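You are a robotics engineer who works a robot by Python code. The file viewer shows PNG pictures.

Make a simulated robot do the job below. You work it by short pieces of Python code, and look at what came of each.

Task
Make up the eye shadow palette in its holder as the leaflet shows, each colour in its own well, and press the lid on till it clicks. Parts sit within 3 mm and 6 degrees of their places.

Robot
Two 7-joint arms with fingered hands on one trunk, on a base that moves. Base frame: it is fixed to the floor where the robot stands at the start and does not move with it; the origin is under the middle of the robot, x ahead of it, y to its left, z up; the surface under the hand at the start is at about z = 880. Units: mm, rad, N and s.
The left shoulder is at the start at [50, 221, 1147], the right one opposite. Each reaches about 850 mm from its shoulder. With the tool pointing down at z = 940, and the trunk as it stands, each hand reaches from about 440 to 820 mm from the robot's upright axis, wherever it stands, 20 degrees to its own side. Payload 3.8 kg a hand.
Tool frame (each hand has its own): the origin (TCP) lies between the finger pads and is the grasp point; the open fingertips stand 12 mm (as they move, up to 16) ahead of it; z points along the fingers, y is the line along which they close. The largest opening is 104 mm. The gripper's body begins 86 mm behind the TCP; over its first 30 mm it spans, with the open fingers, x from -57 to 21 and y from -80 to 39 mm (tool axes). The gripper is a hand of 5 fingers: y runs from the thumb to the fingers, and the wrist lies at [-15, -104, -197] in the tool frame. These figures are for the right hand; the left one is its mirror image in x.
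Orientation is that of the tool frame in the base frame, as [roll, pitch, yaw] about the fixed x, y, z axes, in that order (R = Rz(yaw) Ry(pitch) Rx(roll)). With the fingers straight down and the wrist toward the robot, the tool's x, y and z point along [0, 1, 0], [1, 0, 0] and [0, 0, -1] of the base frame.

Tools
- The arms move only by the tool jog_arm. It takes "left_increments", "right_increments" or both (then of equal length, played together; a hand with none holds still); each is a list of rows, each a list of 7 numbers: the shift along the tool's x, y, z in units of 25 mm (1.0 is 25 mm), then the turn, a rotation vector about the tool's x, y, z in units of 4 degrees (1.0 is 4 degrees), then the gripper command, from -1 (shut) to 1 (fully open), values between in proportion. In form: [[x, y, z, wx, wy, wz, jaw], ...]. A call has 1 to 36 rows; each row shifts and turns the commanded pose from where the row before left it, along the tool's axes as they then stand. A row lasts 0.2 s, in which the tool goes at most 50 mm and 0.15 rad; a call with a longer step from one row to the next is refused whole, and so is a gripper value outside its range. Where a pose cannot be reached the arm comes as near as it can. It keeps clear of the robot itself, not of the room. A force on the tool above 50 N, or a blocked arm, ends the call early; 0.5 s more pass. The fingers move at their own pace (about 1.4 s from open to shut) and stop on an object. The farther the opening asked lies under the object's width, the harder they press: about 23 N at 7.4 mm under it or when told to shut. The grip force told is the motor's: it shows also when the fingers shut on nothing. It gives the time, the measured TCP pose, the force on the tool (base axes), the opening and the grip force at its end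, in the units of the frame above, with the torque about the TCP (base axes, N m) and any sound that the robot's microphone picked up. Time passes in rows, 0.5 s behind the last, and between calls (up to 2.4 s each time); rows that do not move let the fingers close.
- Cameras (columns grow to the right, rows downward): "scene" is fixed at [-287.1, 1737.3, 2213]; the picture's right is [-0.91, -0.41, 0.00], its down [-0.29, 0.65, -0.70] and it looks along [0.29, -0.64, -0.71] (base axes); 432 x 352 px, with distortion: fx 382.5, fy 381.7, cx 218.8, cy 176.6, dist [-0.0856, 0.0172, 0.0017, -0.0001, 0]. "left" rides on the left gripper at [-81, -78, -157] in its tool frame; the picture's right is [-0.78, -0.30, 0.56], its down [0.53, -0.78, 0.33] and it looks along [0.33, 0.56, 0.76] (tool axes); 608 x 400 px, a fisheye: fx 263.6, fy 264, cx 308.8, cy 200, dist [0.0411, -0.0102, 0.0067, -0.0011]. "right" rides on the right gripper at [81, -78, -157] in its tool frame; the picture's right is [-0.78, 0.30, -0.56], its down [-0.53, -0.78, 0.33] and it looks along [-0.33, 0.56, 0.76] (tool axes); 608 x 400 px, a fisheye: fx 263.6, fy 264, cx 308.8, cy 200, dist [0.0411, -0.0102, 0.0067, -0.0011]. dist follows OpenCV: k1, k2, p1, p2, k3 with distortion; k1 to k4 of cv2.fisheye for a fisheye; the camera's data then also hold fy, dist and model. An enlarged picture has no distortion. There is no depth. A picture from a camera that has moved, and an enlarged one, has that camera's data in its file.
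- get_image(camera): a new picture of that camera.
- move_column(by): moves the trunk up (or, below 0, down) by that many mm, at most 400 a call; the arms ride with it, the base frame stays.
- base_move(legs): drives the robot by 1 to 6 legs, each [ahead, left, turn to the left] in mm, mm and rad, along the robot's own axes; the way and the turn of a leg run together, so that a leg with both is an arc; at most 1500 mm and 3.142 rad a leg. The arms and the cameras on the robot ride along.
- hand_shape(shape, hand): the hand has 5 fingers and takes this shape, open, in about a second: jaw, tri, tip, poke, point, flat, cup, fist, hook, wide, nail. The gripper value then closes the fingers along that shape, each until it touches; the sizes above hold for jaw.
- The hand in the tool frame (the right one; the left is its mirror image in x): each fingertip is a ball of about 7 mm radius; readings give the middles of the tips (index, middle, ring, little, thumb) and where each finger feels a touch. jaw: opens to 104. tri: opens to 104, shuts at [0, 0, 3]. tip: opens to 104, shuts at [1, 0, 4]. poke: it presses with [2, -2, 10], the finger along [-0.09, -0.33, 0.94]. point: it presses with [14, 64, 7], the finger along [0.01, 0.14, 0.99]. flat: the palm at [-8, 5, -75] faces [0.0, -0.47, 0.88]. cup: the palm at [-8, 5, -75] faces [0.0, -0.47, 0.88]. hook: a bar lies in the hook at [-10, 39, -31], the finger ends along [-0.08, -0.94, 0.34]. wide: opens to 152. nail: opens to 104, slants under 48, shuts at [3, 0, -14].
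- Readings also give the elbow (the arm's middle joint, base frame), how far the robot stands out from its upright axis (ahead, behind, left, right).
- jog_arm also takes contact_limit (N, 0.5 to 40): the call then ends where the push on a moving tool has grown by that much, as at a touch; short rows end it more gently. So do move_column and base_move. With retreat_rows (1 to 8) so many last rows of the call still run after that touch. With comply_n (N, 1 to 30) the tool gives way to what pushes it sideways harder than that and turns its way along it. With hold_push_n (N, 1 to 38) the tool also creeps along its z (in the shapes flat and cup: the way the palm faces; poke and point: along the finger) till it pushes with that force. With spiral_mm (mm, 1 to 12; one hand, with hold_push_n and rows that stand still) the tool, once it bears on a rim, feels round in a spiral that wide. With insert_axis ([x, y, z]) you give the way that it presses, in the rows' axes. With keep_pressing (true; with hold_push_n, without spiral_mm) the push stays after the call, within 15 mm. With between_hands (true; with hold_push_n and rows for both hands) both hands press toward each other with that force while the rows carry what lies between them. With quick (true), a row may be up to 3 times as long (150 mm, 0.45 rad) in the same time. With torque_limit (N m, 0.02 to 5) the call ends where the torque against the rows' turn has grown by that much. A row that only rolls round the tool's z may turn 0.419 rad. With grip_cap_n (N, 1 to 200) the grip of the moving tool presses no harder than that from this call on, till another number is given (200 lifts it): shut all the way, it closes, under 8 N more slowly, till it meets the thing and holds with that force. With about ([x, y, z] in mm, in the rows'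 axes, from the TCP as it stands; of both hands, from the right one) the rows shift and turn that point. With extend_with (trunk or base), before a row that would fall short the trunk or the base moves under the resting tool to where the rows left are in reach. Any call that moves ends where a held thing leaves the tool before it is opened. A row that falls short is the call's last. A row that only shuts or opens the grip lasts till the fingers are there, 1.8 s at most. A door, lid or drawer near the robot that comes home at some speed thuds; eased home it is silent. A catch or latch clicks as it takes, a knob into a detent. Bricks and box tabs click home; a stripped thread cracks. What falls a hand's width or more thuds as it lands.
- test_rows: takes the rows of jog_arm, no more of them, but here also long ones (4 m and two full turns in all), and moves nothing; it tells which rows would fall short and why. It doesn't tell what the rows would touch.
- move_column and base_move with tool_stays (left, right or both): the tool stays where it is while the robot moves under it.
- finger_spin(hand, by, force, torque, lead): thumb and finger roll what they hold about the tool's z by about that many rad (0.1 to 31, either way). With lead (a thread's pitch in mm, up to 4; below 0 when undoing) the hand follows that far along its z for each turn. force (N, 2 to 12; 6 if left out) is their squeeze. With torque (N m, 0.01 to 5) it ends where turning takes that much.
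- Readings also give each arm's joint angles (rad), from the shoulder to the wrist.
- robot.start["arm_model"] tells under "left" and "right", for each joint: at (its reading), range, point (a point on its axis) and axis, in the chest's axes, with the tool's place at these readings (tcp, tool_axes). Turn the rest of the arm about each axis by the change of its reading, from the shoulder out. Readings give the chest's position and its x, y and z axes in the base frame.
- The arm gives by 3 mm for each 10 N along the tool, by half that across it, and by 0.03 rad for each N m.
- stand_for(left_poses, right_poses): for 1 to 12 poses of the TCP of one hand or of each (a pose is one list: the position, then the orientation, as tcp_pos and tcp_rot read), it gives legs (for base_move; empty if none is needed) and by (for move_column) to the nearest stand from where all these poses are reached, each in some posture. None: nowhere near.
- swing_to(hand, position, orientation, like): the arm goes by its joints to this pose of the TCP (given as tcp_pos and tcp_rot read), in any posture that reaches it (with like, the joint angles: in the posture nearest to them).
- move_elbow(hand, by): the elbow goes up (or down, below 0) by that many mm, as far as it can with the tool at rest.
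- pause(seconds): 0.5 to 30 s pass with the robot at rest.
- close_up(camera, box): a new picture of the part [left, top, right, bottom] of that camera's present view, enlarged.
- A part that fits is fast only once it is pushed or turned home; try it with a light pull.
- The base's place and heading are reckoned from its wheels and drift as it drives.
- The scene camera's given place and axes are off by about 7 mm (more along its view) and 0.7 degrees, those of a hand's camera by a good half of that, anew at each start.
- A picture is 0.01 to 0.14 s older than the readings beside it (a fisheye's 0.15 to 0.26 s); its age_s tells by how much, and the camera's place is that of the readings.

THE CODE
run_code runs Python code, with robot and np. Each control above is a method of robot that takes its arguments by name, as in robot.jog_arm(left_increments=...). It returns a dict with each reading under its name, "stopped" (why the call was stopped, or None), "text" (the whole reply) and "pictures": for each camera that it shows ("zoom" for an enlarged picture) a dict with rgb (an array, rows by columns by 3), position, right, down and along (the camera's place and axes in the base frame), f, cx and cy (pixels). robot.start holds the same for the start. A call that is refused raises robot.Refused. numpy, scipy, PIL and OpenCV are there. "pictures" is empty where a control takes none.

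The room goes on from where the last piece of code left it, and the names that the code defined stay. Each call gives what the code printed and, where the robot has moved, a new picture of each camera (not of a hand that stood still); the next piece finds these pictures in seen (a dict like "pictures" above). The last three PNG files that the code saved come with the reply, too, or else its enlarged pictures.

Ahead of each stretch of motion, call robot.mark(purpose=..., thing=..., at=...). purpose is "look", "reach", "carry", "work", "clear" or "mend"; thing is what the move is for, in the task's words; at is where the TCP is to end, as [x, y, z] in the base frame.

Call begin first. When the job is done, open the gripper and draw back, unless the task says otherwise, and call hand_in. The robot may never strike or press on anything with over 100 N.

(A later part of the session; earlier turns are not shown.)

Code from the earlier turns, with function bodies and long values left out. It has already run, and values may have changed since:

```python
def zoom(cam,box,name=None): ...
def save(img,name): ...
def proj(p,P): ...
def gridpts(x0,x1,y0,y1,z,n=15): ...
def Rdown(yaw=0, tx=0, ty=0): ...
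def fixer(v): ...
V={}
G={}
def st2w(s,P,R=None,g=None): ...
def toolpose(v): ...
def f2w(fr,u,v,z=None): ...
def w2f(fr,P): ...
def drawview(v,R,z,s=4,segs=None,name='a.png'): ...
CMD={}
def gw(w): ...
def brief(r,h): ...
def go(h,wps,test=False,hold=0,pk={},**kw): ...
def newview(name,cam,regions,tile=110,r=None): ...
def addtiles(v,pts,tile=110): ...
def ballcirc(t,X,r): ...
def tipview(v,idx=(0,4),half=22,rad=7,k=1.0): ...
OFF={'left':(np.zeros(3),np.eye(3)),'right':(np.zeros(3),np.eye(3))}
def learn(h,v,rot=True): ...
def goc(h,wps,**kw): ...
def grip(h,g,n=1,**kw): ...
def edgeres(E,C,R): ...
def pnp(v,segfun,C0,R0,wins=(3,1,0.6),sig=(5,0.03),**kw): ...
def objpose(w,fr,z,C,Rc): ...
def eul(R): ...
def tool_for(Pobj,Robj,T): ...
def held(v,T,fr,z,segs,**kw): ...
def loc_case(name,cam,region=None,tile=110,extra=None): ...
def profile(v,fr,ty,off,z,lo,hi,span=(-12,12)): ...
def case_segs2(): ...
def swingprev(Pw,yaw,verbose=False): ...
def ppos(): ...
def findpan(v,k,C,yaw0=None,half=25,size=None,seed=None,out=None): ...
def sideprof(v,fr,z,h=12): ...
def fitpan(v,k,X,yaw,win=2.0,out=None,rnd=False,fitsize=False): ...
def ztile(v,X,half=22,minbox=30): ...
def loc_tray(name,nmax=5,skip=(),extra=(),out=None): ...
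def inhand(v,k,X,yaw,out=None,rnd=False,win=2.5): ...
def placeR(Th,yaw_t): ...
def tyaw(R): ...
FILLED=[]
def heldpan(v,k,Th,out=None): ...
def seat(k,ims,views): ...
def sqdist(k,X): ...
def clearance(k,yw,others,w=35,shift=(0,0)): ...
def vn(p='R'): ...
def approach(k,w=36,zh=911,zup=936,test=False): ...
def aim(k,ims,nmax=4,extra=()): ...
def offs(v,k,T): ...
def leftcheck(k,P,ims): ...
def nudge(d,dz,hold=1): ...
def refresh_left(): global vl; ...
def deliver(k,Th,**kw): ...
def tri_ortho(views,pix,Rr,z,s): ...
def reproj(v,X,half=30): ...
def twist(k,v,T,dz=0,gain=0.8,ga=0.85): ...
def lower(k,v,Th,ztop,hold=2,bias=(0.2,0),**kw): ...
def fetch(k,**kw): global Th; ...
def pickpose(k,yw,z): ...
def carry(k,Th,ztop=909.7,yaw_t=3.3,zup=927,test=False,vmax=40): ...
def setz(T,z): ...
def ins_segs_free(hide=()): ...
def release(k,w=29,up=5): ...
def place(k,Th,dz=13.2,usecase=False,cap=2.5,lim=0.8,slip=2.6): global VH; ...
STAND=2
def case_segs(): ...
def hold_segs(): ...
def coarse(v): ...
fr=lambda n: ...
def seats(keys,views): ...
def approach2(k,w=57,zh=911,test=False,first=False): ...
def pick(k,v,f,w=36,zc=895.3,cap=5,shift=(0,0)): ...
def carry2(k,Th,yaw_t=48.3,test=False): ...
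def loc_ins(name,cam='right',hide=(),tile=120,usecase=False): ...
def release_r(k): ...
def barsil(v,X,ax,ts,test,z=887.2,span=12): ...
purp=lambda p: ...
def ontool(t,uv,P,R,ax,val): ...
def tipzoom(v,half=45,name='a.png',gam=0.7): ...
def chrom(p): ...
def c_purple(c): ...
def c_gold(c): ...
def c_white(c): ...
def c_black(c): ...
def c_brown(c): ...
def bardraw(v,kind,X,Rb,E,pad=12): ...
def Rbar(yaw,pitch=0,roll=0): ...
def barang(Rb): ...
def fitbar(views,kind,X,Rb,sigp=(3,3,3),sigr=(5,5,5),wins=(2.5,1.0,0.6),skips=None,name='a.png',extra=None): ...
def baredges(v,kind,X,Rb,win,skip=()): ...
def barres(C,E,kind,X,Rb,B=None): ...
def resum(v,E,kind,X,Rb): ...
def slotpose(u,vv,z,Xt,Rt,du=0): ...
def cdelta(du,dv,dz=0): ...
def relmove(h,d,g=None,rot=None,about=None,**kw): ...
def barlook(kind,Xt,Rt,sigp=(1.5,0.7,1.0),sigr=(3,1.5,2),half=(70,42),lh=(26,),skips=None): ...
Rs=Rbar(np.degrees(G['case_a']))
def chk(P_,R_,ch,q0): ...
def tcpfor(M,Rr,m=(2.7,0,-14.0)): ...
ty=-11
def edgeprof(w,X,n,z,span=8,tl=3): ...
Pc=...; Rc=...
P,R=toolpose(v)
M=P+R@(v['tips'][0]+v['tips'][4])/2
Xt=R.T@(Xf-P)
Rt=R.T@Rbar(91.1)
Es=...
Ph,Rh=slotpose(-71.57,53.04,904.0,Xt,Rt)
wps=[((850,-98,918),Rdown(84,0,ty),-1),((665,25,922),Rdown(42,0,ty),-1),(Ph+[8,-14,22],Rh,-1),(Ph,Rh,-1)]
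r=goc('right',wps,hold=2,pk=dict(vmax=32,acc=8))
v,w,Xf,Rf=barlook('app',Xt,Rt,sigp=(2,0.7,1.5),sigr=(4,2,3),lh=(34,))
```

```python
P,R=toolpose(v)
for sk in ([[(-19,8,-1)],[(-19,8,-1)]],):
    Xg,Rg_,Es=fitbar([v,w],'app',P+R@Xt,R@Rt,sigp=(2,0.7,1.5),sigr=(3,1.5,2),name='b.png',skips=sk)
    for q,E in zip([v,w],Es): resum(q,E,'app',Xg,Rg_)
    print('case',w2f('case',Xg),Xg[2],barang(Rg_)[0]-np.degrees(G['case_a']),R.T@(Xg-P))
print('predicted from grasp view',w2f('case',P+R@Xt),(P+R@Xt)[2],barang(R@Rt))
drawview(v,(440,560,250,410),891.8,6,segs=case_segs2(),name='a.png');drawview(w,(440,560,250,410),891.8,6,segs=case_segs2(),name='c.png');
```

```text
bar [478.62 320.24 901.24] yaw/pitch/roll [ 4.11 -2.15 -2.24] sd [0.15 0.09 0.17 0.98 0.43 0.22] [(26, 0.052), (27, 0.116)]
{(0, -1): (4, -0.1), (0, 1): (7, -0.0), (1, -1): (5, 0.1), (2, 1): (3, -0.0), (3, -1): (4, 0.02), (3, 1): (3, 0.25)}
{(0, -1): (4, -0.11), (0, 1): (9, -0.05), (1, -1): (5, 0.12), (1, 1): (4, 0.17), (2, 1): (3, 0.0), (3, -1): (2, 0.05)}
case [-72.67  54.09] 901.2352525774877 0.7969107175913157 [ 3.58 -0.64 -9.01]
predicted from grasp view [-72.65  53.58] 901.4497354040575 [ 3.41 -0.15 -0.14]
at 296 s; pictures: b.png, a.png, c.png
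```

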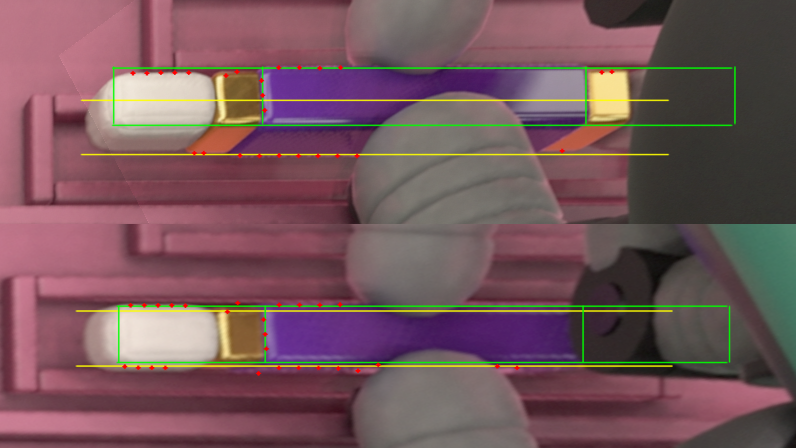

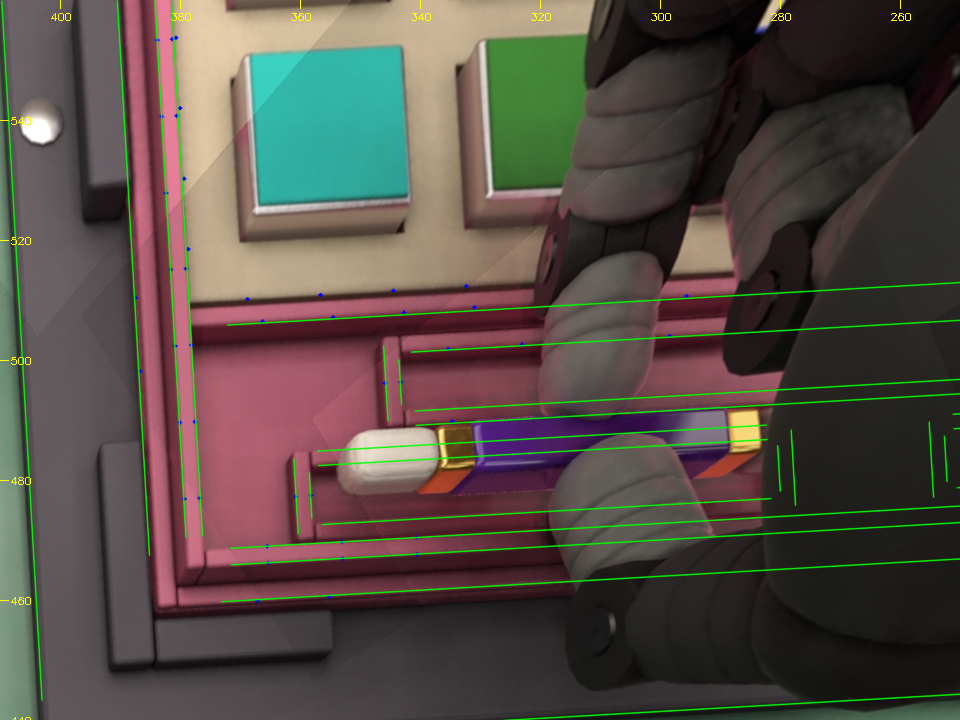

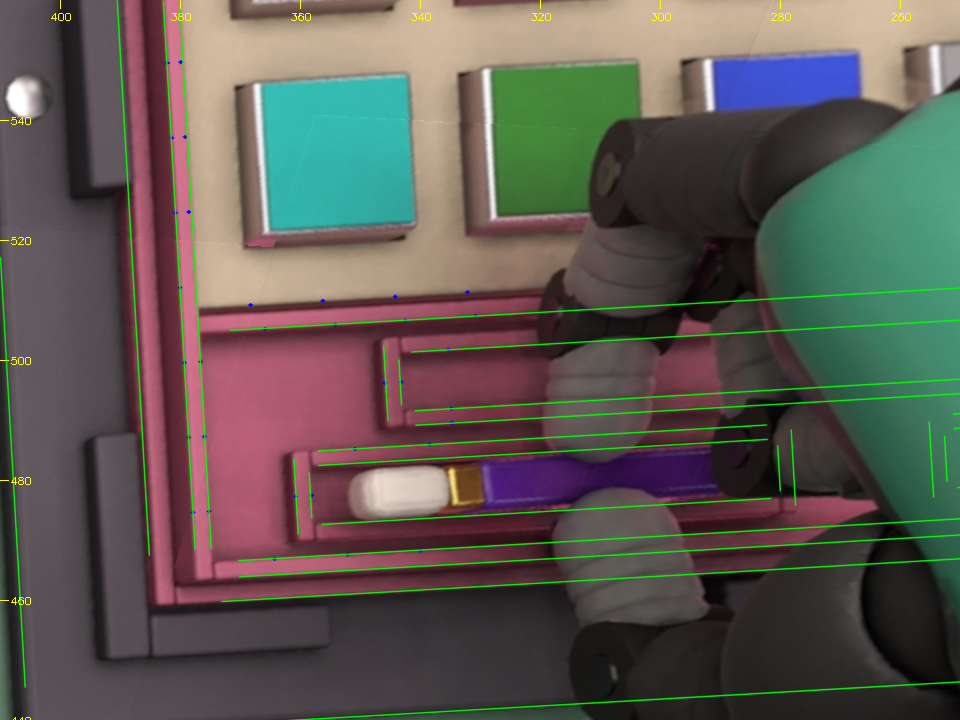

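```python
Xt=R.T@(Xg-P);Rt=R.T@Rg_
r=relmove('right',cdelta(1.05,-0.9,-1.1),rot=[-1.8,-0.1,-0.65],about=Xt,hold=2,pk=dict(n=2),grip_cap_n=2.5)
v,w,Xf,Rf=barlook('app',Xt,Rt,lh=(30,),skips=[[(-19,4,-1)],[(-19,4,-1)]])
```

```text
right t 297.3 stopped: None | tcp [483.0, 313.2, 892.1] [3.127, 0.223, 1.605] cmd [482.38 313.12 895.32] F [0.6, 0.1, 0.4] w 4.1 grip 2.8
   tips [4.3, 7.9, -13.4] [3.0, -10.5, -15.0] q [1.651, -0.126, -1.698, 1.604, 0.993, -1.925, 1.913] elbow [510.5, 40.3, 1129.5] chest [151.1, 73.6, 1153.0]
    {'left_mean force': [0.11, 0.05, 0.22], 'right_mean force': [-0.06, -0.1, 0.01], 'right_touch': [[4.3, 3.5, -12.9], None, None, None, [2.3, -5.3, -14.1]], "right joints allow a turn about the tool's z of": [0.698, -3.491]}
few edges 3
loc 101 across 45 0.054 [-0.37 -0.56 -0.09] [-0.05  0.04 -0.04]
loc 124 across 50 0.044 [-0.16  0.51  0.11] [-0.    0.08 -0.01]
bar [480.78 318.97 900.1 ] yaw/pitch/roll [ 3.12  0.44 -4.64] sd [0.15 0.06 0.15 0.82 0.44 0.18] [(28, 0.051), (30, 0.107)]
tool [481.55 313.61 892.16] bar in tool [ 3.48 -0.48 -8.94] case [-70.58  52.69] z 900.1 dyaw -0.19
at 297 s; pictures: scene, c.png, b.png
```

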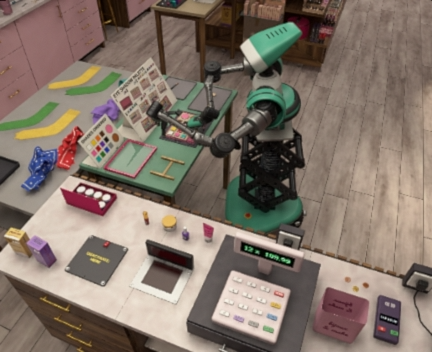

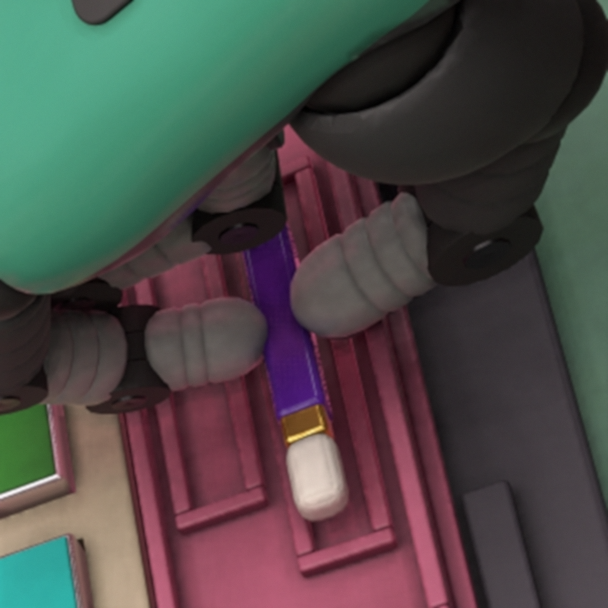

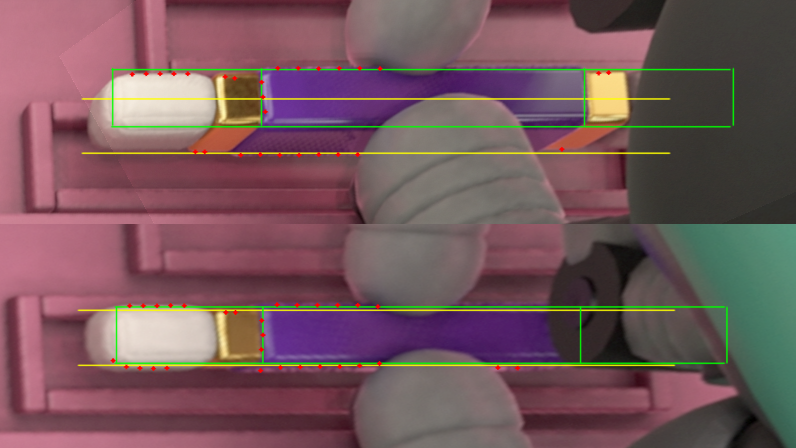

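```python
r=relmove('right',cdelta(-0.9,0.1,0),hold=2,pk=dict(n=1))
v,w,Xf,Rf=barlook('app',Xt,Rt,lh=(30,),skips=[[(-19,4,-1)],[(-19,4,-1)]])
```

```text
right t 298.0 stopped: None | tcp [482.4, 312.0, 893.2] [3.127, 0.223, 1.605] cmd [481.47 313.16 895.32] F [-0.6, 0.2, 0.4] w 4.4 grip 2.4
   tips [4.3, 7.9, -13.4] [3.0, -10.5, -15.0] q [1.651, -0.126, -1.696, 1.606, 0.995, -1.927, 1.915] elbow [510.5, 40.3, 1129.5] chest [151.1, 73.6, 1153.0]
    {'left_mean force': [-0.14, -0.17, -0.27], 'right_mean force': [-0.23, 0.41, 0.07], 'right_touch': [[4.0, 2.6, -14.4], None, None, None, [3.5, -5.4, -12.5]], "right joints allow a turn about the tool's z of": [0.698, -3.491]}
few edges 3
loc 73 across 43 0.059 [-1.04  0.39 -0.33] [-0.02 -0.01 -0.02]
loc 125 across 51 0.048 [-0.14  0.51  0.08] [-0.    0.08 -0.01]
bar [480.07 319.   900.63] yaw/pitch/roll [ 0.89  0.72 -6.41] sd [0.13 0.06 0.13 0.79 0.25 0.14] [(31, 0.046), (31, 0.125)]
tool [480.79 313.48 892.73] bar in tool [ 3.65 -0.41 -8.94] case [-71.29  52.77] z 900.63 dyaw -2.43
at 298 s; pictures: scene, c.png, b.png
```

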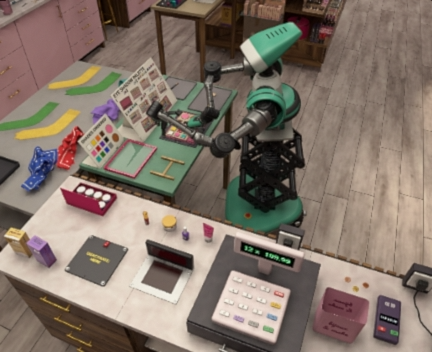

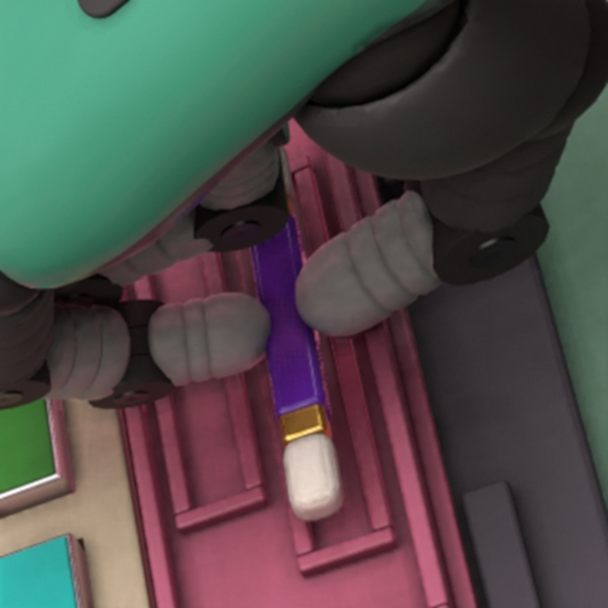

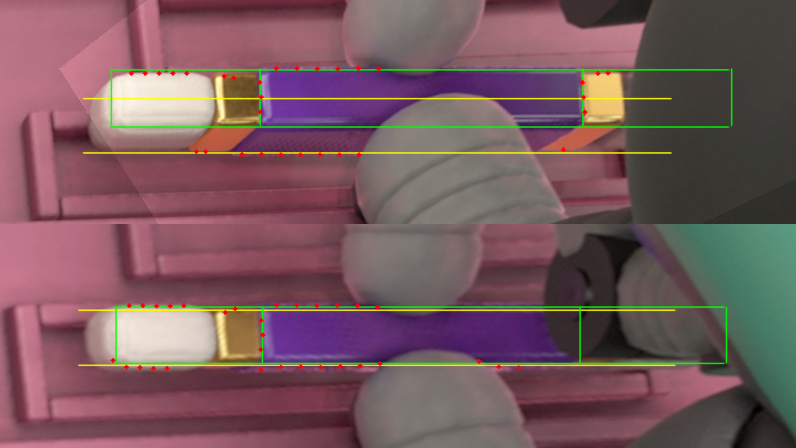

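```python
P,R=toolpose(v);Xt=R.T@(Xf-P);Rt=R.T@Rf
r=relmove('right',cdelta(-0.3,0.15,-0.2),rot=[0.3,0,2.4],about=Xt,hold=2,pk=dict(n=1))
v,w,Xf,Rf=barlook('app',Xt,Rt,lh=(30,),skips=[[(-19,4,-1)],[(-19,4,-1)]])
```

```text
right t 298.7 stopped: None | tcp [481.5, 311.9, 891.9] [3.132, 0.216, 1.651] cmd [481.4  313.37 895.09] F [-0.4, -0.5, 0.5] w 4.4 grip 2.7
   tips [4.3, 7.9, -13.4] [3.0, -10.5, -15.0] q [1.655, -0.108, -1.698, 1.634, 0.981, -1.901, 1.89] elbow [510.9, 38.5, 1128.2] chest [151.1, 73.5, 1153.0]
    {'left_mean force': [0.2, 0.36, -0.13], 'right_mean force': [-0.41, 0.43, 0.19], 'right_touch': [[3.5, 2.7, -13.9], None, None, None, [4.4, -4.4, -13.1]], "right joints allow a turn about the tool's z of": [0.698, -3.491]}
few edges 3
loc 67 across 40 0.078 [-0.74  0.58 -0.35] [ 0.08 -0.02 -0.11]
loc 127 across 52 0.045 [-0.28  0.72  0.08] [-0.01  0.07 -0.01]
bar [478.87 319.71 900.65] yaw/pitch/roll [ 2.99  0.39 -5.84] sd [0.12 0.05 0.13 0.8  0.31 0.16] [(28, 0.071), (31, 0.129)]
tool [480.18 313.99 892.16] bar in tool [ 3.87 -0.77 -9.54] case [-72.44  53.54] z 900.65 dyaw -0.33
at 299 s; pictures: scene, c.png, b.png
```

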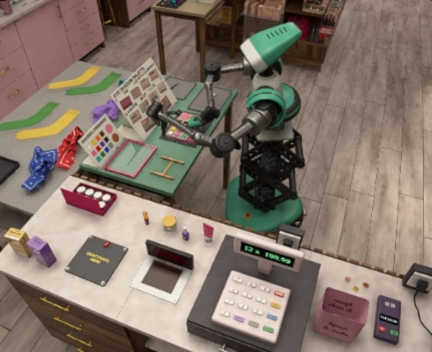

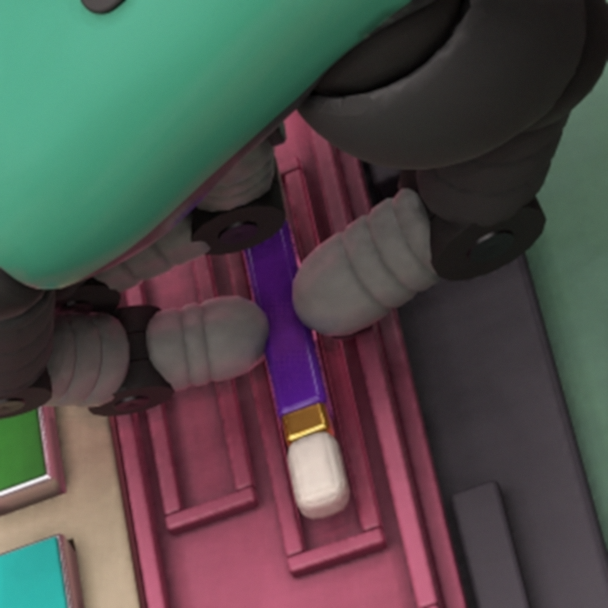

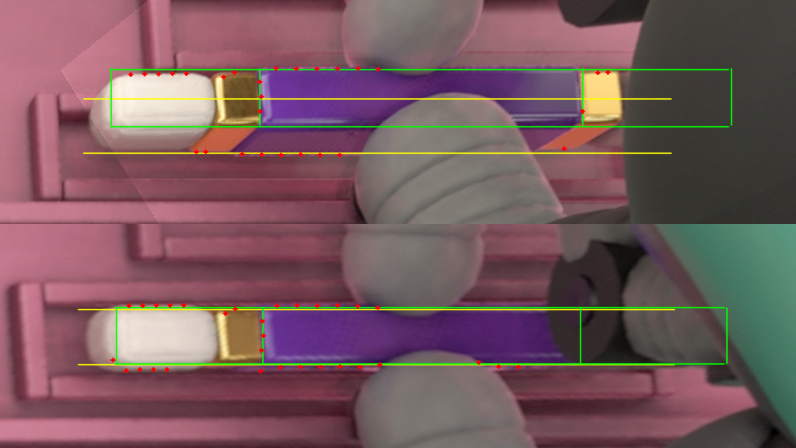

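```python
P,R=toolpose(v);Xt=R.T@(Xf-P);Rt=R.T@Rf
r=relmove('right',cdelta(0.7,-0.35,0),hold=2,pk=dict(n=1))
v,w,Xf,Rf=barlook('app',Xt,Rt,lh=(30,),skips=[[(-19,4,-1)],[(-19,4,-1)]])
uv=w2f('case',Xf);dy=barang(Rf)[0]-np.degrees(G['case_a'])
if abs(uv[0]+71.57+0.25)+abs(np.radians(dy))*38<0.75 and abs(uv[1]-53.04)<0.75:
    robot.mark(purpose='clear',thing='applicator',at=[480,314,892])
    r=grip('right',gw(13),n=4)
    Xs=np.array(f2w('case',-71.57,53.04,892.95)).ravel();P,R=toolpose(v)
    v,w,Xf,Rf=barlook('app',R.T@(Xs-P),R.T@Rs,sigp=(2,2,2),sigr=(6,3,3),lh=(30,))
```

```text
right t 299.4 stopped: None | tcp [482.2, 310.2, 893.0] [3.134, 0.216, 1.651] cmd [482.12 313.06 895.09] F [-0.2, -0.6, 1.2] w 4.5 grip 2.6
   tips [4.3, 7.9, -13.4] [3.0, -10.5, -15.0] q [1.655, -0.106, -1.7, 1.635, 0.981, -1.901, 1.89] elbow [514.1, 35.2, 1131.4] chest [151.0, 73.6, 1153.0]
    {'left_mean force': [0.03, -0.5, 0.27], 'right_mean force': [-0.18, 0.34, 0.79], 'right_touch': [[4.1, 3.3, -13.6], None, None, None, [4.6, -6.3, -12.0]], "right joints allow a turn about the tool's z of": [0.698, -3.491]}
few edges 3
loc 97 across 40 0.088 [-0.4   1.07 -0.17] [ 0.06 -0.16 -0.01]
loc 126 across 52 0.044 [-0.17  0.54  0.08] [-0.01  0.07 -0.01]
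bar [480.13 318.94 899.82] yaw/pitch/roll [ 3.5  -0.36 -5.45] sd [0.12 0.05 0.13 0.78 0.33 0.16] [(28, 0.06), (31, 0.109)]
tool [481.14 313.26 891.81] bar in tool [ 3.89 -0.47 -9.05] case [-71.23  52.7 ] z 899.82 dyaw 0.18
right t 301.0 stopped: None | tcp [482.0, 310.2, 892.8] [3.134, 0.216, 1.651] cmd [482.12 313.06 895.09] F [-0.8, -0.2, 0.0] w 13.0 grip 0.0
   tips [3.9, 12.5, -14.0] [3.6, -14.3, -15.1] q [1.655, -0.106, -1.7, 1.635, 0.981, -1.901, 1.89] elbow [514.1, 35.2, 1131.4] chest [151.0, 73.6, 1153.0]
    {'left_mean force': [0.02, 0.17, 0.03], 'right_mean force': [0.06, 0.12, 0.48], "right joints allow a turn about the tool's z of": [0.698, -3.491]}
few edges 3
loc 114 across 41 0.087 [-0.31  1.22  0.01] [ 0.   -0.09 -0.  ]
loc 127 across 50 0.043 [-0.08  0.59  0.1 ] [-0.01  0.08 -0.01]
bar [479.95 319.27 893.19] yaw/pitch/roll [ 3.24 -0.27 -3.94] sd [0.1  0.04 0.1  0.6  0.22 0.11] [(39, 0.094), (48, 0.091)]
tool [480.92 313.28 891.79] bar in tool [ 5.6  -0.48 -2.67] case [-71.4   53.04] z 893.19 dyaw -0.08
at 301 s; pictures: scene, right, c.png, b.png
```

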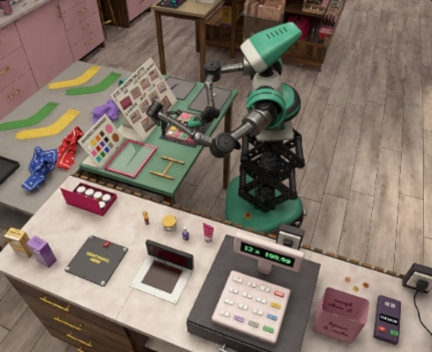

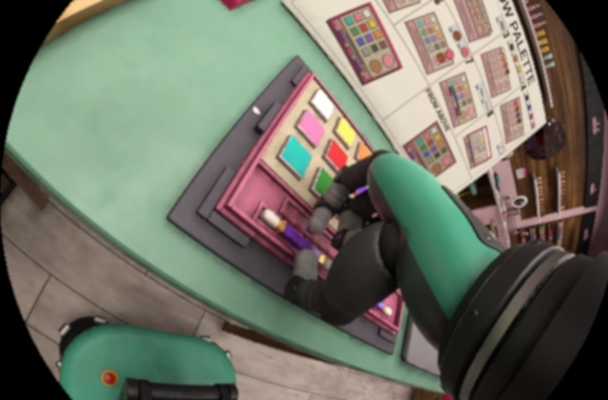

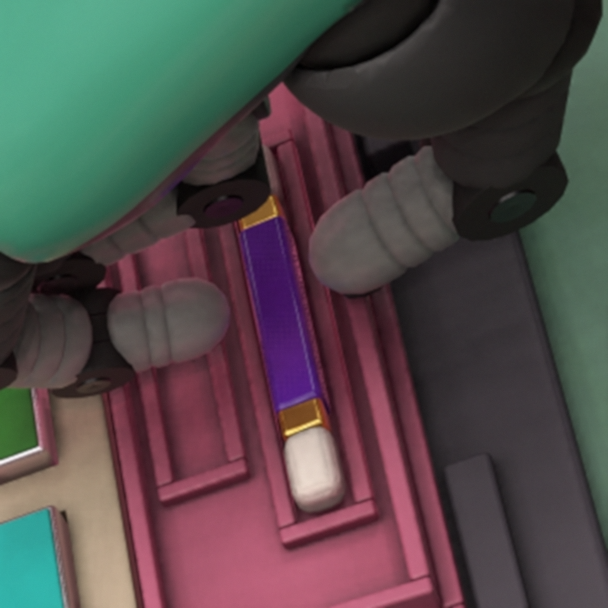

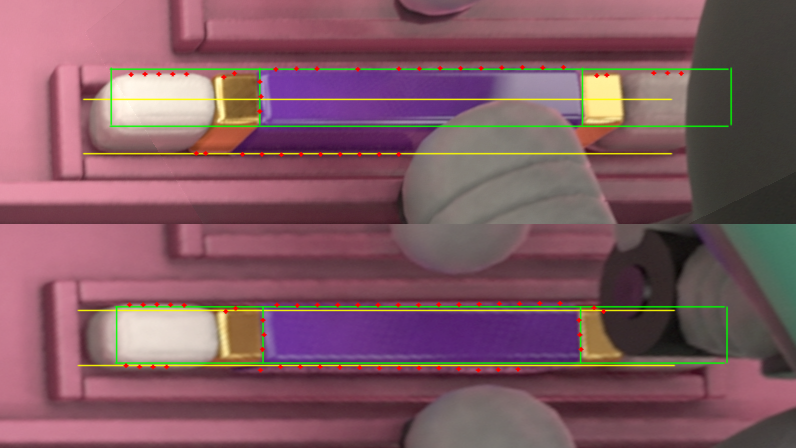

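```python
P0,R0_=st2w(STAND,CMD['right'][0],CMD['right'][1])
CMD['right'][0][2]-=2.9;P0[2]-=2.9   # bookkeeping: creep of the last push
OFF['right']=(np.array([-1.3,1.4,0.1]),np.eye(3))
Ra=Rdown(-5.4)
wps=[(P0+[3,-3,34]-OFF['right'][0],R0_,gw(17)),((660,30,935),Rdown(-2),gw(17)),(tcpfor((820,-36,930),Ra),Ra,gw(17)),(tcpfor((831.5,-37,897),Ra),Ra,gw(17))]
goc('right',wps,test=True)
robot.mark(purpose='reach',thing='brush',at=[831,-40,877])
r=goc('right',wps,hold=2)
v=newview(vn(),'right',[gridpts(818,845,-120,45,887)],tile=80);tipzoom(v,45,'a.png')
P,R=toolpose(v);print(P,tyaw(R),[P+R@v['tips'][i] for i in (0,4)]);learn('right',v,rot=False)
Xb,Rb,Es=fitbar([v],'brush',(831.5,-37,887.0),Rbar(-5.4),sigp=(3,3,0.05),sigr=(0.05,0.05,5),name='b.png');resum(v,Es[0],'brush',Xb,Rb)
```

```text
18 every row is in reach
right fingertips at the last pose, as now bent (base frame): [[846.0, -38.0, 898.0], [827.0, -49.0, 936.0], [824.0, -65.0, 943.0], [822.0, -76.0, 949.0], [818.0, -36.0, 898.0]]
right t 305.1 stopped: None | tcp [832.2, -41.1, 882.9] [-3.14, 0.0, 1.483] cmd [831.87 -38.86 883.1 ] F [0.5, 0.6, -0.3] w 17.2 grip 0.0
   tips [3.7, 15.8, -14.6] [1.9, -16.1, -15.3] q [1.801, 1.033, -1.88, 1.611, 0.988, -1.049, 1.243] elbow [510.1, -282.3, 1158.7] chest [150.9, 73.4, 1153.6]
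    {'left_mean force': [0.22, 0.0, -0.06], 'right_mean force': [-0.1, 0.54, -0.4], "right joints allow a turn about the tool's z of": [1.745, -1.92]}
[830.7  -40.18 883.44] -5.15439337282595 [array([846.79, -37.92, 898.01]), array([814.86, -36.85, 898.76])]
right cmd-actual [-0.75  1.9  -0.34] [0. 0. 0.]
bar [831.6  -37.16 887.  ] yaw/pitch/roll [-5.53 -0.    0.  ] sd [0.09 0.07 0.05 0.05 0.05 0.09] [(37, 0.133)]
{(0, -1): (12, 0.05), (0, 1): (12, 0.17), (1, -1): (5, 0.18), (1, 1): (1, -0.09), (2, 1): (3, -0.0), (3, -1): (2, -0.29), (3, 1): (2, -0.04)}
at 305 s; pictures: scene, right, a.png, b.png
```

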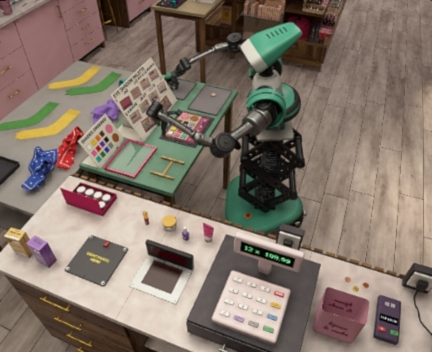

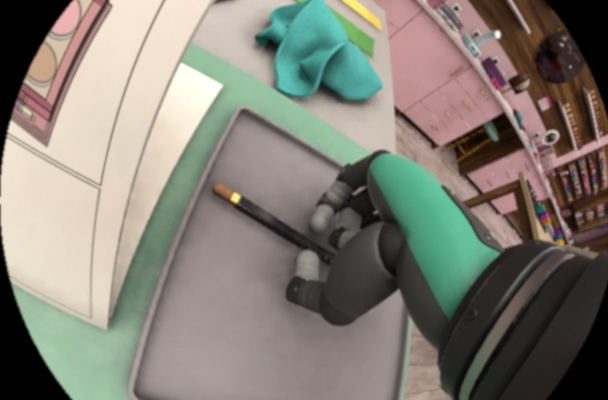

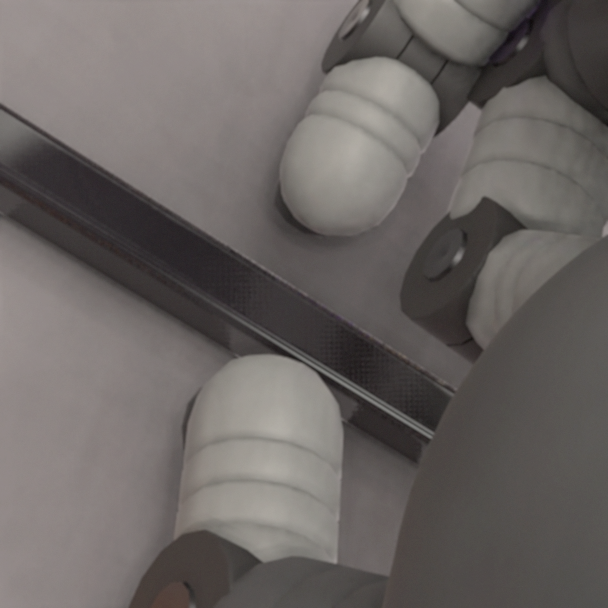

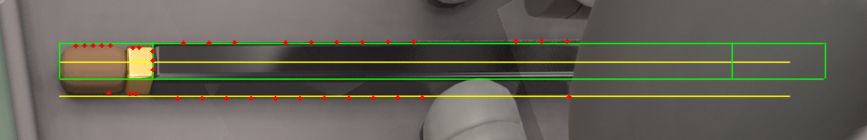

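```python
for k in ('R82','R0'):
    w=V[k];Xq,Rq,Es=fitbar([w],'brush',(836.8,-38,887.0),Rbar(-3.4),sigp=(3,3,0.05),sigr=(0.05,0.05,5),name=k+'.png');resum(w,Es[0],'brush',Xq,Rq)
    for s in (1,-1):
        print(s,edgeprof(w,Xq+Rq[:,0]*s*66,(s*Rq[0,0],s*Rq[1,0]),890.4,span=13,tl=1.5))
w=V['R82']
for s in (1,):
    print('app',edgeprof(w,np.array([882.15,-64.4,0])+Rbar(-0.25)[:,0]*s*29,(0,1),890.4,span=13,tl=1.5))
```

```text
bar [837.07 -37.83 886.99] yaw/pitch/roll [-3.71 -0.01  0.  ] sd [0.11 0.03 0.05 0.05 0.05 0.03] [(67, 0.051)]
{(0, -1): (17, 0.05), (0, 1): (19, 0.05), (1, -1): (10, -0.05), (1, 1): (10, -0.2), (2, -1): (3, -0.22), (2, 1): (3, -0.15), (3, -1): (2, -0.12), (3, 1): (3, -0.29)}
1 [(np.float64(-9.65), 113), (np.float64(-8.85), 281), (np.float64(-4.2), 253), (np.float64(-3.45), 42), (np.float64(-2.5), 14), (np.float64(7.65), 13), (np.float64(8.55), 36), (np.float64(9.15), 24)]
-1 [(np.float64(-9.5), 189), (np.float64(-8.65), 15), (np.float64(-4.75), 133), (np.float64(-3.95), 29), (np.float64(-2.8), 12), (np.float64(7.9), 29)]
bar [836.39 -37.99 887.  ] yaw/pitch/roll [-3.69  0.   -0.  ] sd [0.09 0.06 0.05 0.05 0.05 0.07] [(78, 0.119)]
{(0, -1): (22, -0.11), (0, 1): (22, -0.05), (1, -1): (10, 0.11), (1, 1): (10, -0.44), (2, -1): (3, 0.14), (2, 1): (3, 0.11), (3, -1): (4, -0.21), (3, 1): (4, 0.24)}
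1 [(np.float64(-10.15), 23), (np.float64(-9.3), 177), (np.float64(-4.65), 129), (np.float64(-3.95), 59), (np.float64(-2.8), 10), (np.float64(7.95), 23), (np.float64(8.6), 34)]
-1 [(np.float64(-10.1), 20), (np.float64(-9.25), 156), (np.float64(-4.6), 99), (np.float64(-3.8), 41), (np.float64(7.15), 12), (np.float64(8.65), 42)]
app [(np.float64(-10.75), 53), (np.float64(-10.2), 33), (np.float64(-9.45), 116), (np.float64(-5.25), 124), (np.float64(-4.5), 132), (np.float64(-4.0), 143), (np.float64(6.2), 11), (np.float64(6.9), 11), (np.float64(8.2), 56), (np.float64(9.05), 89), (np.float64(10.65), 13)]
at 305 s; pictures: R82.png, R0.png
```

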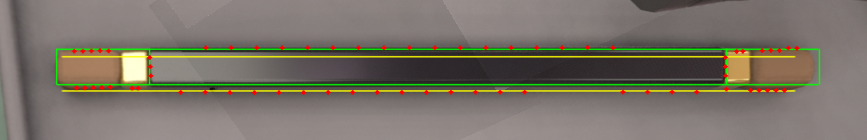

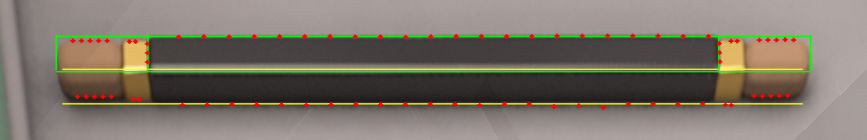

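```python
r=relmove('right',[0.7,-1.0,-4.0],g=gw(17),hold=0,pk=dict(n=2),contact_limit=4)
r=grip('right',gw(17),n=6,hold_push_n=3)
zt=r['right_tcp_pos'][2];print(zt)
if zt<878.3:
    r=grip('right',-1,n=5,hold_push_n=3,grip_cap_n=5)
    CMD['right'][0][2]=r['right_tcp_pos'][2]-0.9
    if r['right_grip_force']>3 and r['right_gripper_width']>3.5:
        robot.mark(purpose='carry',thing='brush',at=[501,263,888])
        r=relmove('right',[0,0,26],hold=2,pk=dict(vmax=8,acc=6))
v=newview(vn(),'right',[gridpts(818,845,-120,45,911)],tile=80);tipzoom(v,45,'a.png');P,R=toolpose(v);print(P,tyaw(R),[P+R@v['tips'][i] for i in (0,4)])
M=P+R@(v['tips'][0]+v['tips'][4])/2
Xf,Rf,Es=fitbar([v],'brush',M+[0.3,0.5,-4.5],Rbar(-5.2),sigp=(3,0.5,1.5),sigr=(5,2,5),name='b.png');resum(v,Es[0],'brush',Xf,Rf);print(R.T@(Xf-P))
```

```text
right t 306.0 stopped: None | tcp [832.9, -41.5, 879.7] [-3.141, -0.002, 1.483] cmd [832.57 -39.86 879.1 ] F [0.0, 0.6, -0.2] w 17.2 grip 0.2
   tips [3.7, 15.8, -14.6] [1.9, -16.1, -15.3] q [1.794, 1.031, -1.88, 1.604, 0.983, -1.04, 1.244] elbow [507.9, -285.2, 1156.3] chest [151.0, 73.4, 1153.6]
    {"right joints allow a turn about the tool's z of": [1.745, -1.92]}
right t 307.4 stopped: None | tcp [832.5, -42.1, 877.0] [3.141, -0.005, 1.482] cmd [832.57 -39.86 879.1 ] F [0.2, 0.0, 3.2] w 16.9 grip 0.0
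   tips [3.2, 15.2, -14.0] [1.9, -16.1, -15.3] q [1.785, 1.03, -1.88, 1.6, 0.974, -1.031, 1.251] elbow [505.4, -280.3, 1153.1] chest [150.5, 73.3, 1153.6]
    {'left_mean force': [0.04, -0.03, -0.16], 'right_mean force': [0.15, -0.16, 1.59], 'right_touch': [[6.5, 16.2, -6.4], None, None, None, None], "right joints allow a turn about the tool's z of": [1.745, -1.92]}
877.0
right t 308.9 stopped: None | tcp [833.3, -40.6, 877.0] [-3.141, -0.003, 1.483] cmd [832.57 -39.86 879.1 ] F [1.1, 0.2, 2.7] w 5.6 grip 4.5
   tips [3.9, 7.8, -13.4] [3.1, -11.5, -16.1] q [1.785, 1.03, -1.88, 1.602, 0.976, -1.035, 1.251] elbow [512.6, -281.5, 1150.7] chest [150.6, 73.6, 1153.6]
    {'left_mean force': [0.14, -0.1, -0.2], 'right_mean force': [0.91, -0.39, 3.07], 'right_touch': [[5.4, 7.0, -10.1], None, None, None, [3.0, -5.1, -14.3]], "right joints allow a turn about the tool's z of": [1.745, -1.92]}
right t 310.5 stopped: None | tcp [832.0, -41.4, 901.4] [-3.141, -0.004, 1.483] cmd [832.57 -39.86 902.1 ] F [0.4, -0.1, 0.2] w 4.5 grip 4.8
   tips [3.9, 7.8, -13.4] [3.1, -11.5, -16.1] q [1.819, 1.044, -1.85, 1.618, 1.009, -1.082, 1.213] elbow [508.6, -284.7, 1159.4] chest [151.0, 73.4, 1153.5]
    {'left_mean force': [0.02, 0.2, -0.15], 'right_mean force': [0.24, -0.12, -0.4], 'right_touch': [[2.7, 2.4, -13.1], None, None, None, [2.2, -5.0, -13.7]], "right joints allow a turn about the tool's z of": [1.745, -1.92]}
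[830.3  -40.68 900.92] -5.1542575469746295 [array([838.42, -37.55, 914.33]), array([819.13, -36.62, 917.03])]
bar [829.25 -35.68 912.22] yaw/pitch/roll [-0.87 -2.71 -1.79] sd [0.38 0.41 0.8  1.57 1.31 0.6 ] [(39, 0.044)]
{(0, -1): (10, -0.01), (0, 1): (12, -0.01), (1, -1): (5, 0.18), (1, 1): (5, 0.11), (2, 1): (3, -0.03), (3, -1): (2, -0.27), (3, 1): (2, 0.04)}
[  4.93  -1.5  -11.28]
at 311 s; pictures: scene, right, a.png, b.png
```

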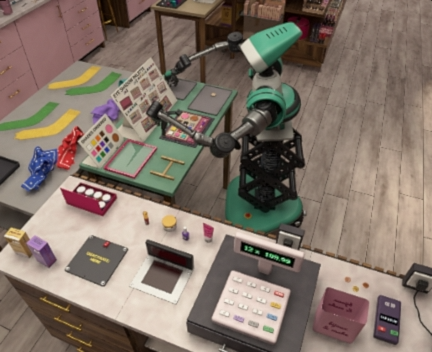

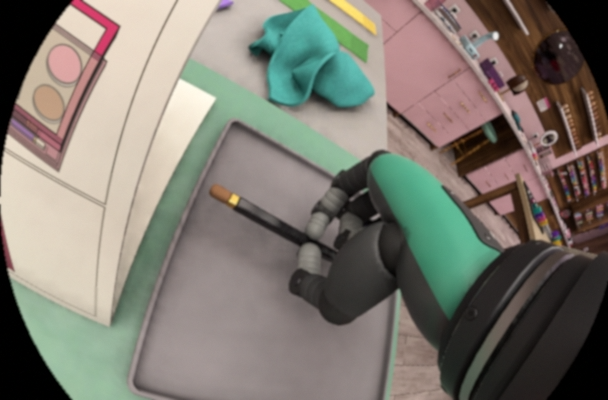

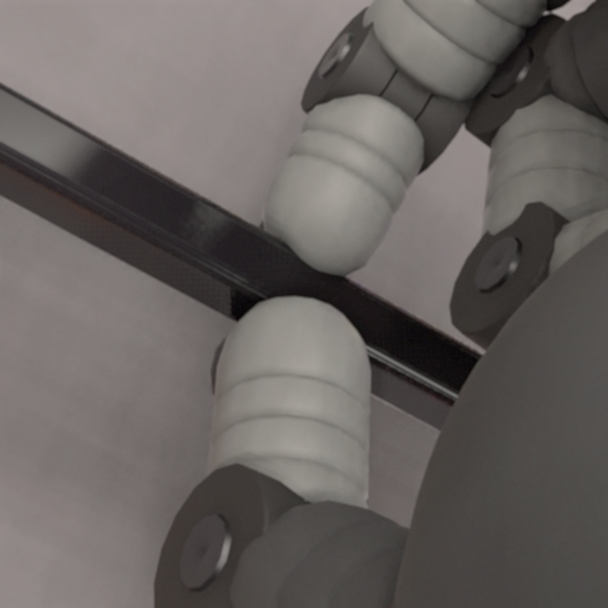

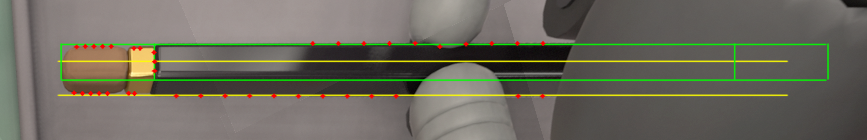

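```python
Xt=np.array([4.5,-1.5,-10.8]);Rt=R.T@Rbar(-1.5,-1.3)
Ph,Rh=slotpose(-53.58,0,906.0,Xt,Rt);print(Ph,tyaw(Rh))
OFF['right']=(np.array([0.0,0.8,0.8]),np.eye(3))
wps=[((800,-46,916),Rdown(-5),-1),((680,-36,922),Rdown(-3),-1),(Ph+[10,-16,20],Rh,-1),(Ph,Rh,-1)]
goc('right',wps,test=True,pk=dict(vmax=32,acc=8))
r=goc('right',wps,hold=2,pk=dict(vmax=32,acc=8))
def barlook(kind,Xt,Rt,sigp=(1.5,0.7,1.0),sigr=(3,1.5,2),half=(70,42),lh=(26,),skips=None,wins=(2.5,1.0,0.6)):
    v=loc_ins(vn(),hide=FILLED)
    for hh in half: tipzoom(v,hh,None)
    P,R=toolpose(v);X0=P+R@Xt;R0=R@Rt
    w=loc_ins(vn('L'),cam='left',hide=FILLED);c=proj(fixer(w)(w['pic']),X0)
    for hh in lh: z=zoom('left',[c[0]-hh,c[1]-hh,c[0]+hh,c[1]+hh]);w['tiles'].append(z)
    save(z['rgb'],'c.png')
    if kind=='brush':
        ztile(v,X0+R0[:,0]*55,half=24)
        for s in (1,-1): ztile(w,X0+R0[:,0]*55*s,half=26)
    Xf,Rf,Es=fitbar([v,w],kind,X0,R0,sigp=sigp,sigr=sigr,name='b.png',skips=skips,wins=wins)
    for q,E in zip([v,w],Es): resum(q,E,kind,Xf,Rf)
    print('tool',P,'bar in tool',R.T@(Xf-P),'case',w2f('case',Xf),'z',round(Xf[2],2),'dyaw',round(barang(Rf)[0]-np.degrees(G['case_a']),2))
    return v,w,Xf,Rf
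v,w,Xf,Rf=barlook('brush',Xt,Rt,sigp=(2,0.7,1.5),sigr=(4,3,3),lh=(52,),wins=(4,2,1,0.6));learn('right',v)
```

```text
[502.29 262.64 895.29] -0.33621600533924806
20 every row is in reach
right fingertips at the last pose, as now bent (base frame): [[511.0, 265.0, 909.0], [500.0, 253.0, 953.0], [498.0, 236.0, 960.0], [497.0, 225.0, 965.0], [492.0, 264.0, 911.0]]
right t 315.0 stopped: None | tcp [503.2, 259.7, 893.9] [3.138, 0.012, 1.565] cmd [503.56 262.16 896.09] F [-0.2, -0.8, 1.0] w 4.4 grip 4.5
   tips [3.9, 7.8, -13.4] [3.1, -11.5, -16.1] q [1.742, 0.171, -1.763, 1.957, 0.993, -1.756, 2.14] elbow [543.0, -38.0, 1154.1] chest [150.6, 74.7, 1154.8]
    {'left_mean force': [0.03, -0.37, -0.28], 'right_mean force': [0.04, -0.06, -0.66], 'right_touch': [[2.8, 2.7, -13.0], None, None, None, [1.5, -5.0, -14.3]], "right joints allow a turn about the tool's z of": [1.047, -4.712]}
loc 152 across 49 0.054 [-0.79  0.81 -0.26] [-0.02  0.   -0.01]
loc 154 across 42 0.042 [-0.33  0.7   0.21] [-0.01  0.11 -0.01]
bar [501.2  266.58 904.53] yaw/pitch/roll [ 3.4  -0.09 -2.34] sd [0.12 0.1  0.23 0.76 0.28 0.1 ] [(41, 0.063), (37, 0.115)]
{(0, -1): (12, 0.03), (0, 1): (12, 0.01), (1, -1): (5, 0.43), (1, 1): (5, 0.1), (2, 1): (3, -0.08), (3, -1): (2, -0.02), (3, 1): (2, 0.02)}
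{(0, -1): (10, -0.06), (0, 1): (10, -0.43), (1, -1): (5, 0.16), (1, 1): (5, 0.11), (2, 1): (3, 0.22), (3, -1): (2, -0.08), (3, 1): (2, -0.19)}
tool [501.96 262.   894.85] bar in tool [ 4.45 -0.76 -9.74] case [-53.23  -0.79] z 904.53 dyaw 0.08
right cmd-actual [0.33 1.44 1.24] [-0.36  0.16  0.12]
at 315 s; pictures: scene, right, c.png, b.png
```

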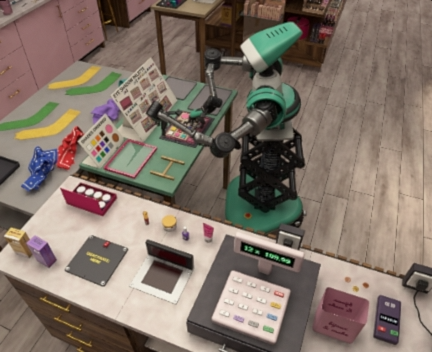

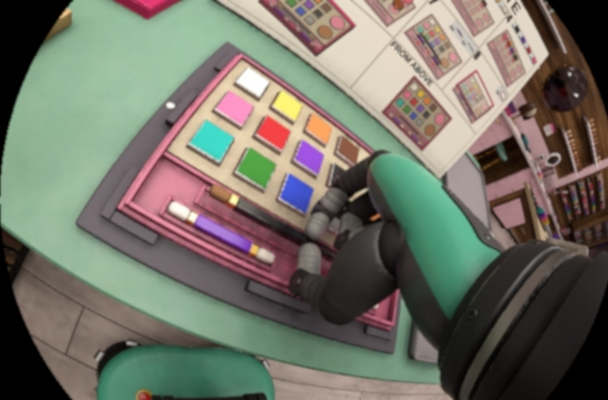

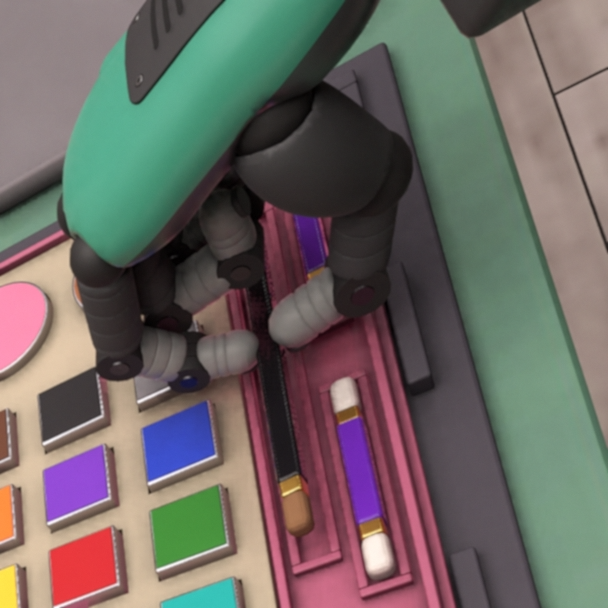

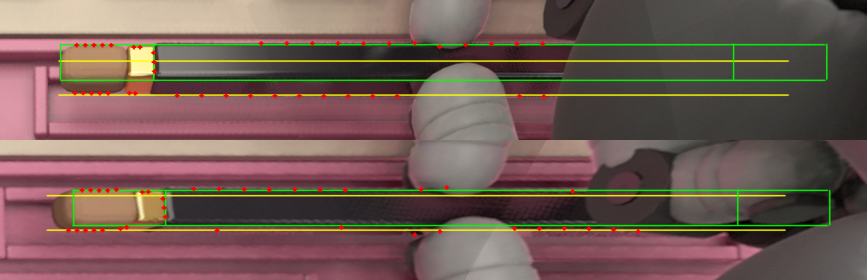

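```python
P,R=toolpose(v);Xt=R.T@(Xf-P);Rt=R.T@Rf
r=relmove('right',cdelta(-0.3,0.6,-6.2),hold=2,pk=dict(n=3),contact_limit=2.5,grip_cap_n=3)
if r['stopped']: r=robot.pause(seconds=0.5);LAST=r
v,w,Xf,Rf=barlook('brush',Xt,Rt,lh=(52,),sigr=(3,2,2))
```

```text
right t 316.2 stopped: None | tcp [503.5, 260.9, 888.7] [3.136, 0.011, 1.565] cmd [503.22 262.74 889.89] F [0.8, -0.4, -0.4] w 4.2 grip 3.4
   tips [3.9, 7.8, -13.4] [2.9, -11.5, -14.3] q [1.731, 0.164, -1.773, 1.95, 0.979, -1.749, 2.145] elbow [544.8, -38.1, 1153.5] chest [150.4, 74.6, 1154.8]
    {'left_mean force': [-0.3, -0.2, -0.13], 'right_mean force': [0.15, 0.13, -0.53], 'right_touch': [[2.9, 2.2, -12.9], None, None, None, [3.4, -5.1, -14.6]], "right joints allow a turn about the tool's z of": [1.047, -4.712]}
loc 156 across 45 0.058 [-0.56  0.23 -0.43] [-0.02  0.07  0.02]
loc 145 across 39 0.038 [0.23 0.72 0.24] [-0.02  0.13 -0.01]
bar [501.04 267.23 898.01] yaw/pitch/roll [ 3.68 -0.05 -9.23] sd [0.13 0.09 0.2  1.22 0.29 0.08] [(32, 0.156), (42, 0.128)]
{(0, -1): (15, -0.0), (1, -1): (5, 0.16), (1, 1): (5, 0.63), (2, 1): (3, 0.02), (3, -1): (2, -0.21), (3, 1): (2, 0.68)}
{(0, -1): (14, -0.04), (0, 1): (13, -0.12), (1, -1): (5, 0.42), (1, 1): (3, 0.13), (2, 1): (3, -0.06), (3, -1): (2, -0.33), (3, 1): (2, 0.48)}
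tool [501.77 262.89 888.68] bar in tool [ 4.22 -0.72 -9.38] case [-53.35  -0.14] z 898.01 dyaw 0.36
at 316 s; pictures: scene, right, c.png, b.png
```

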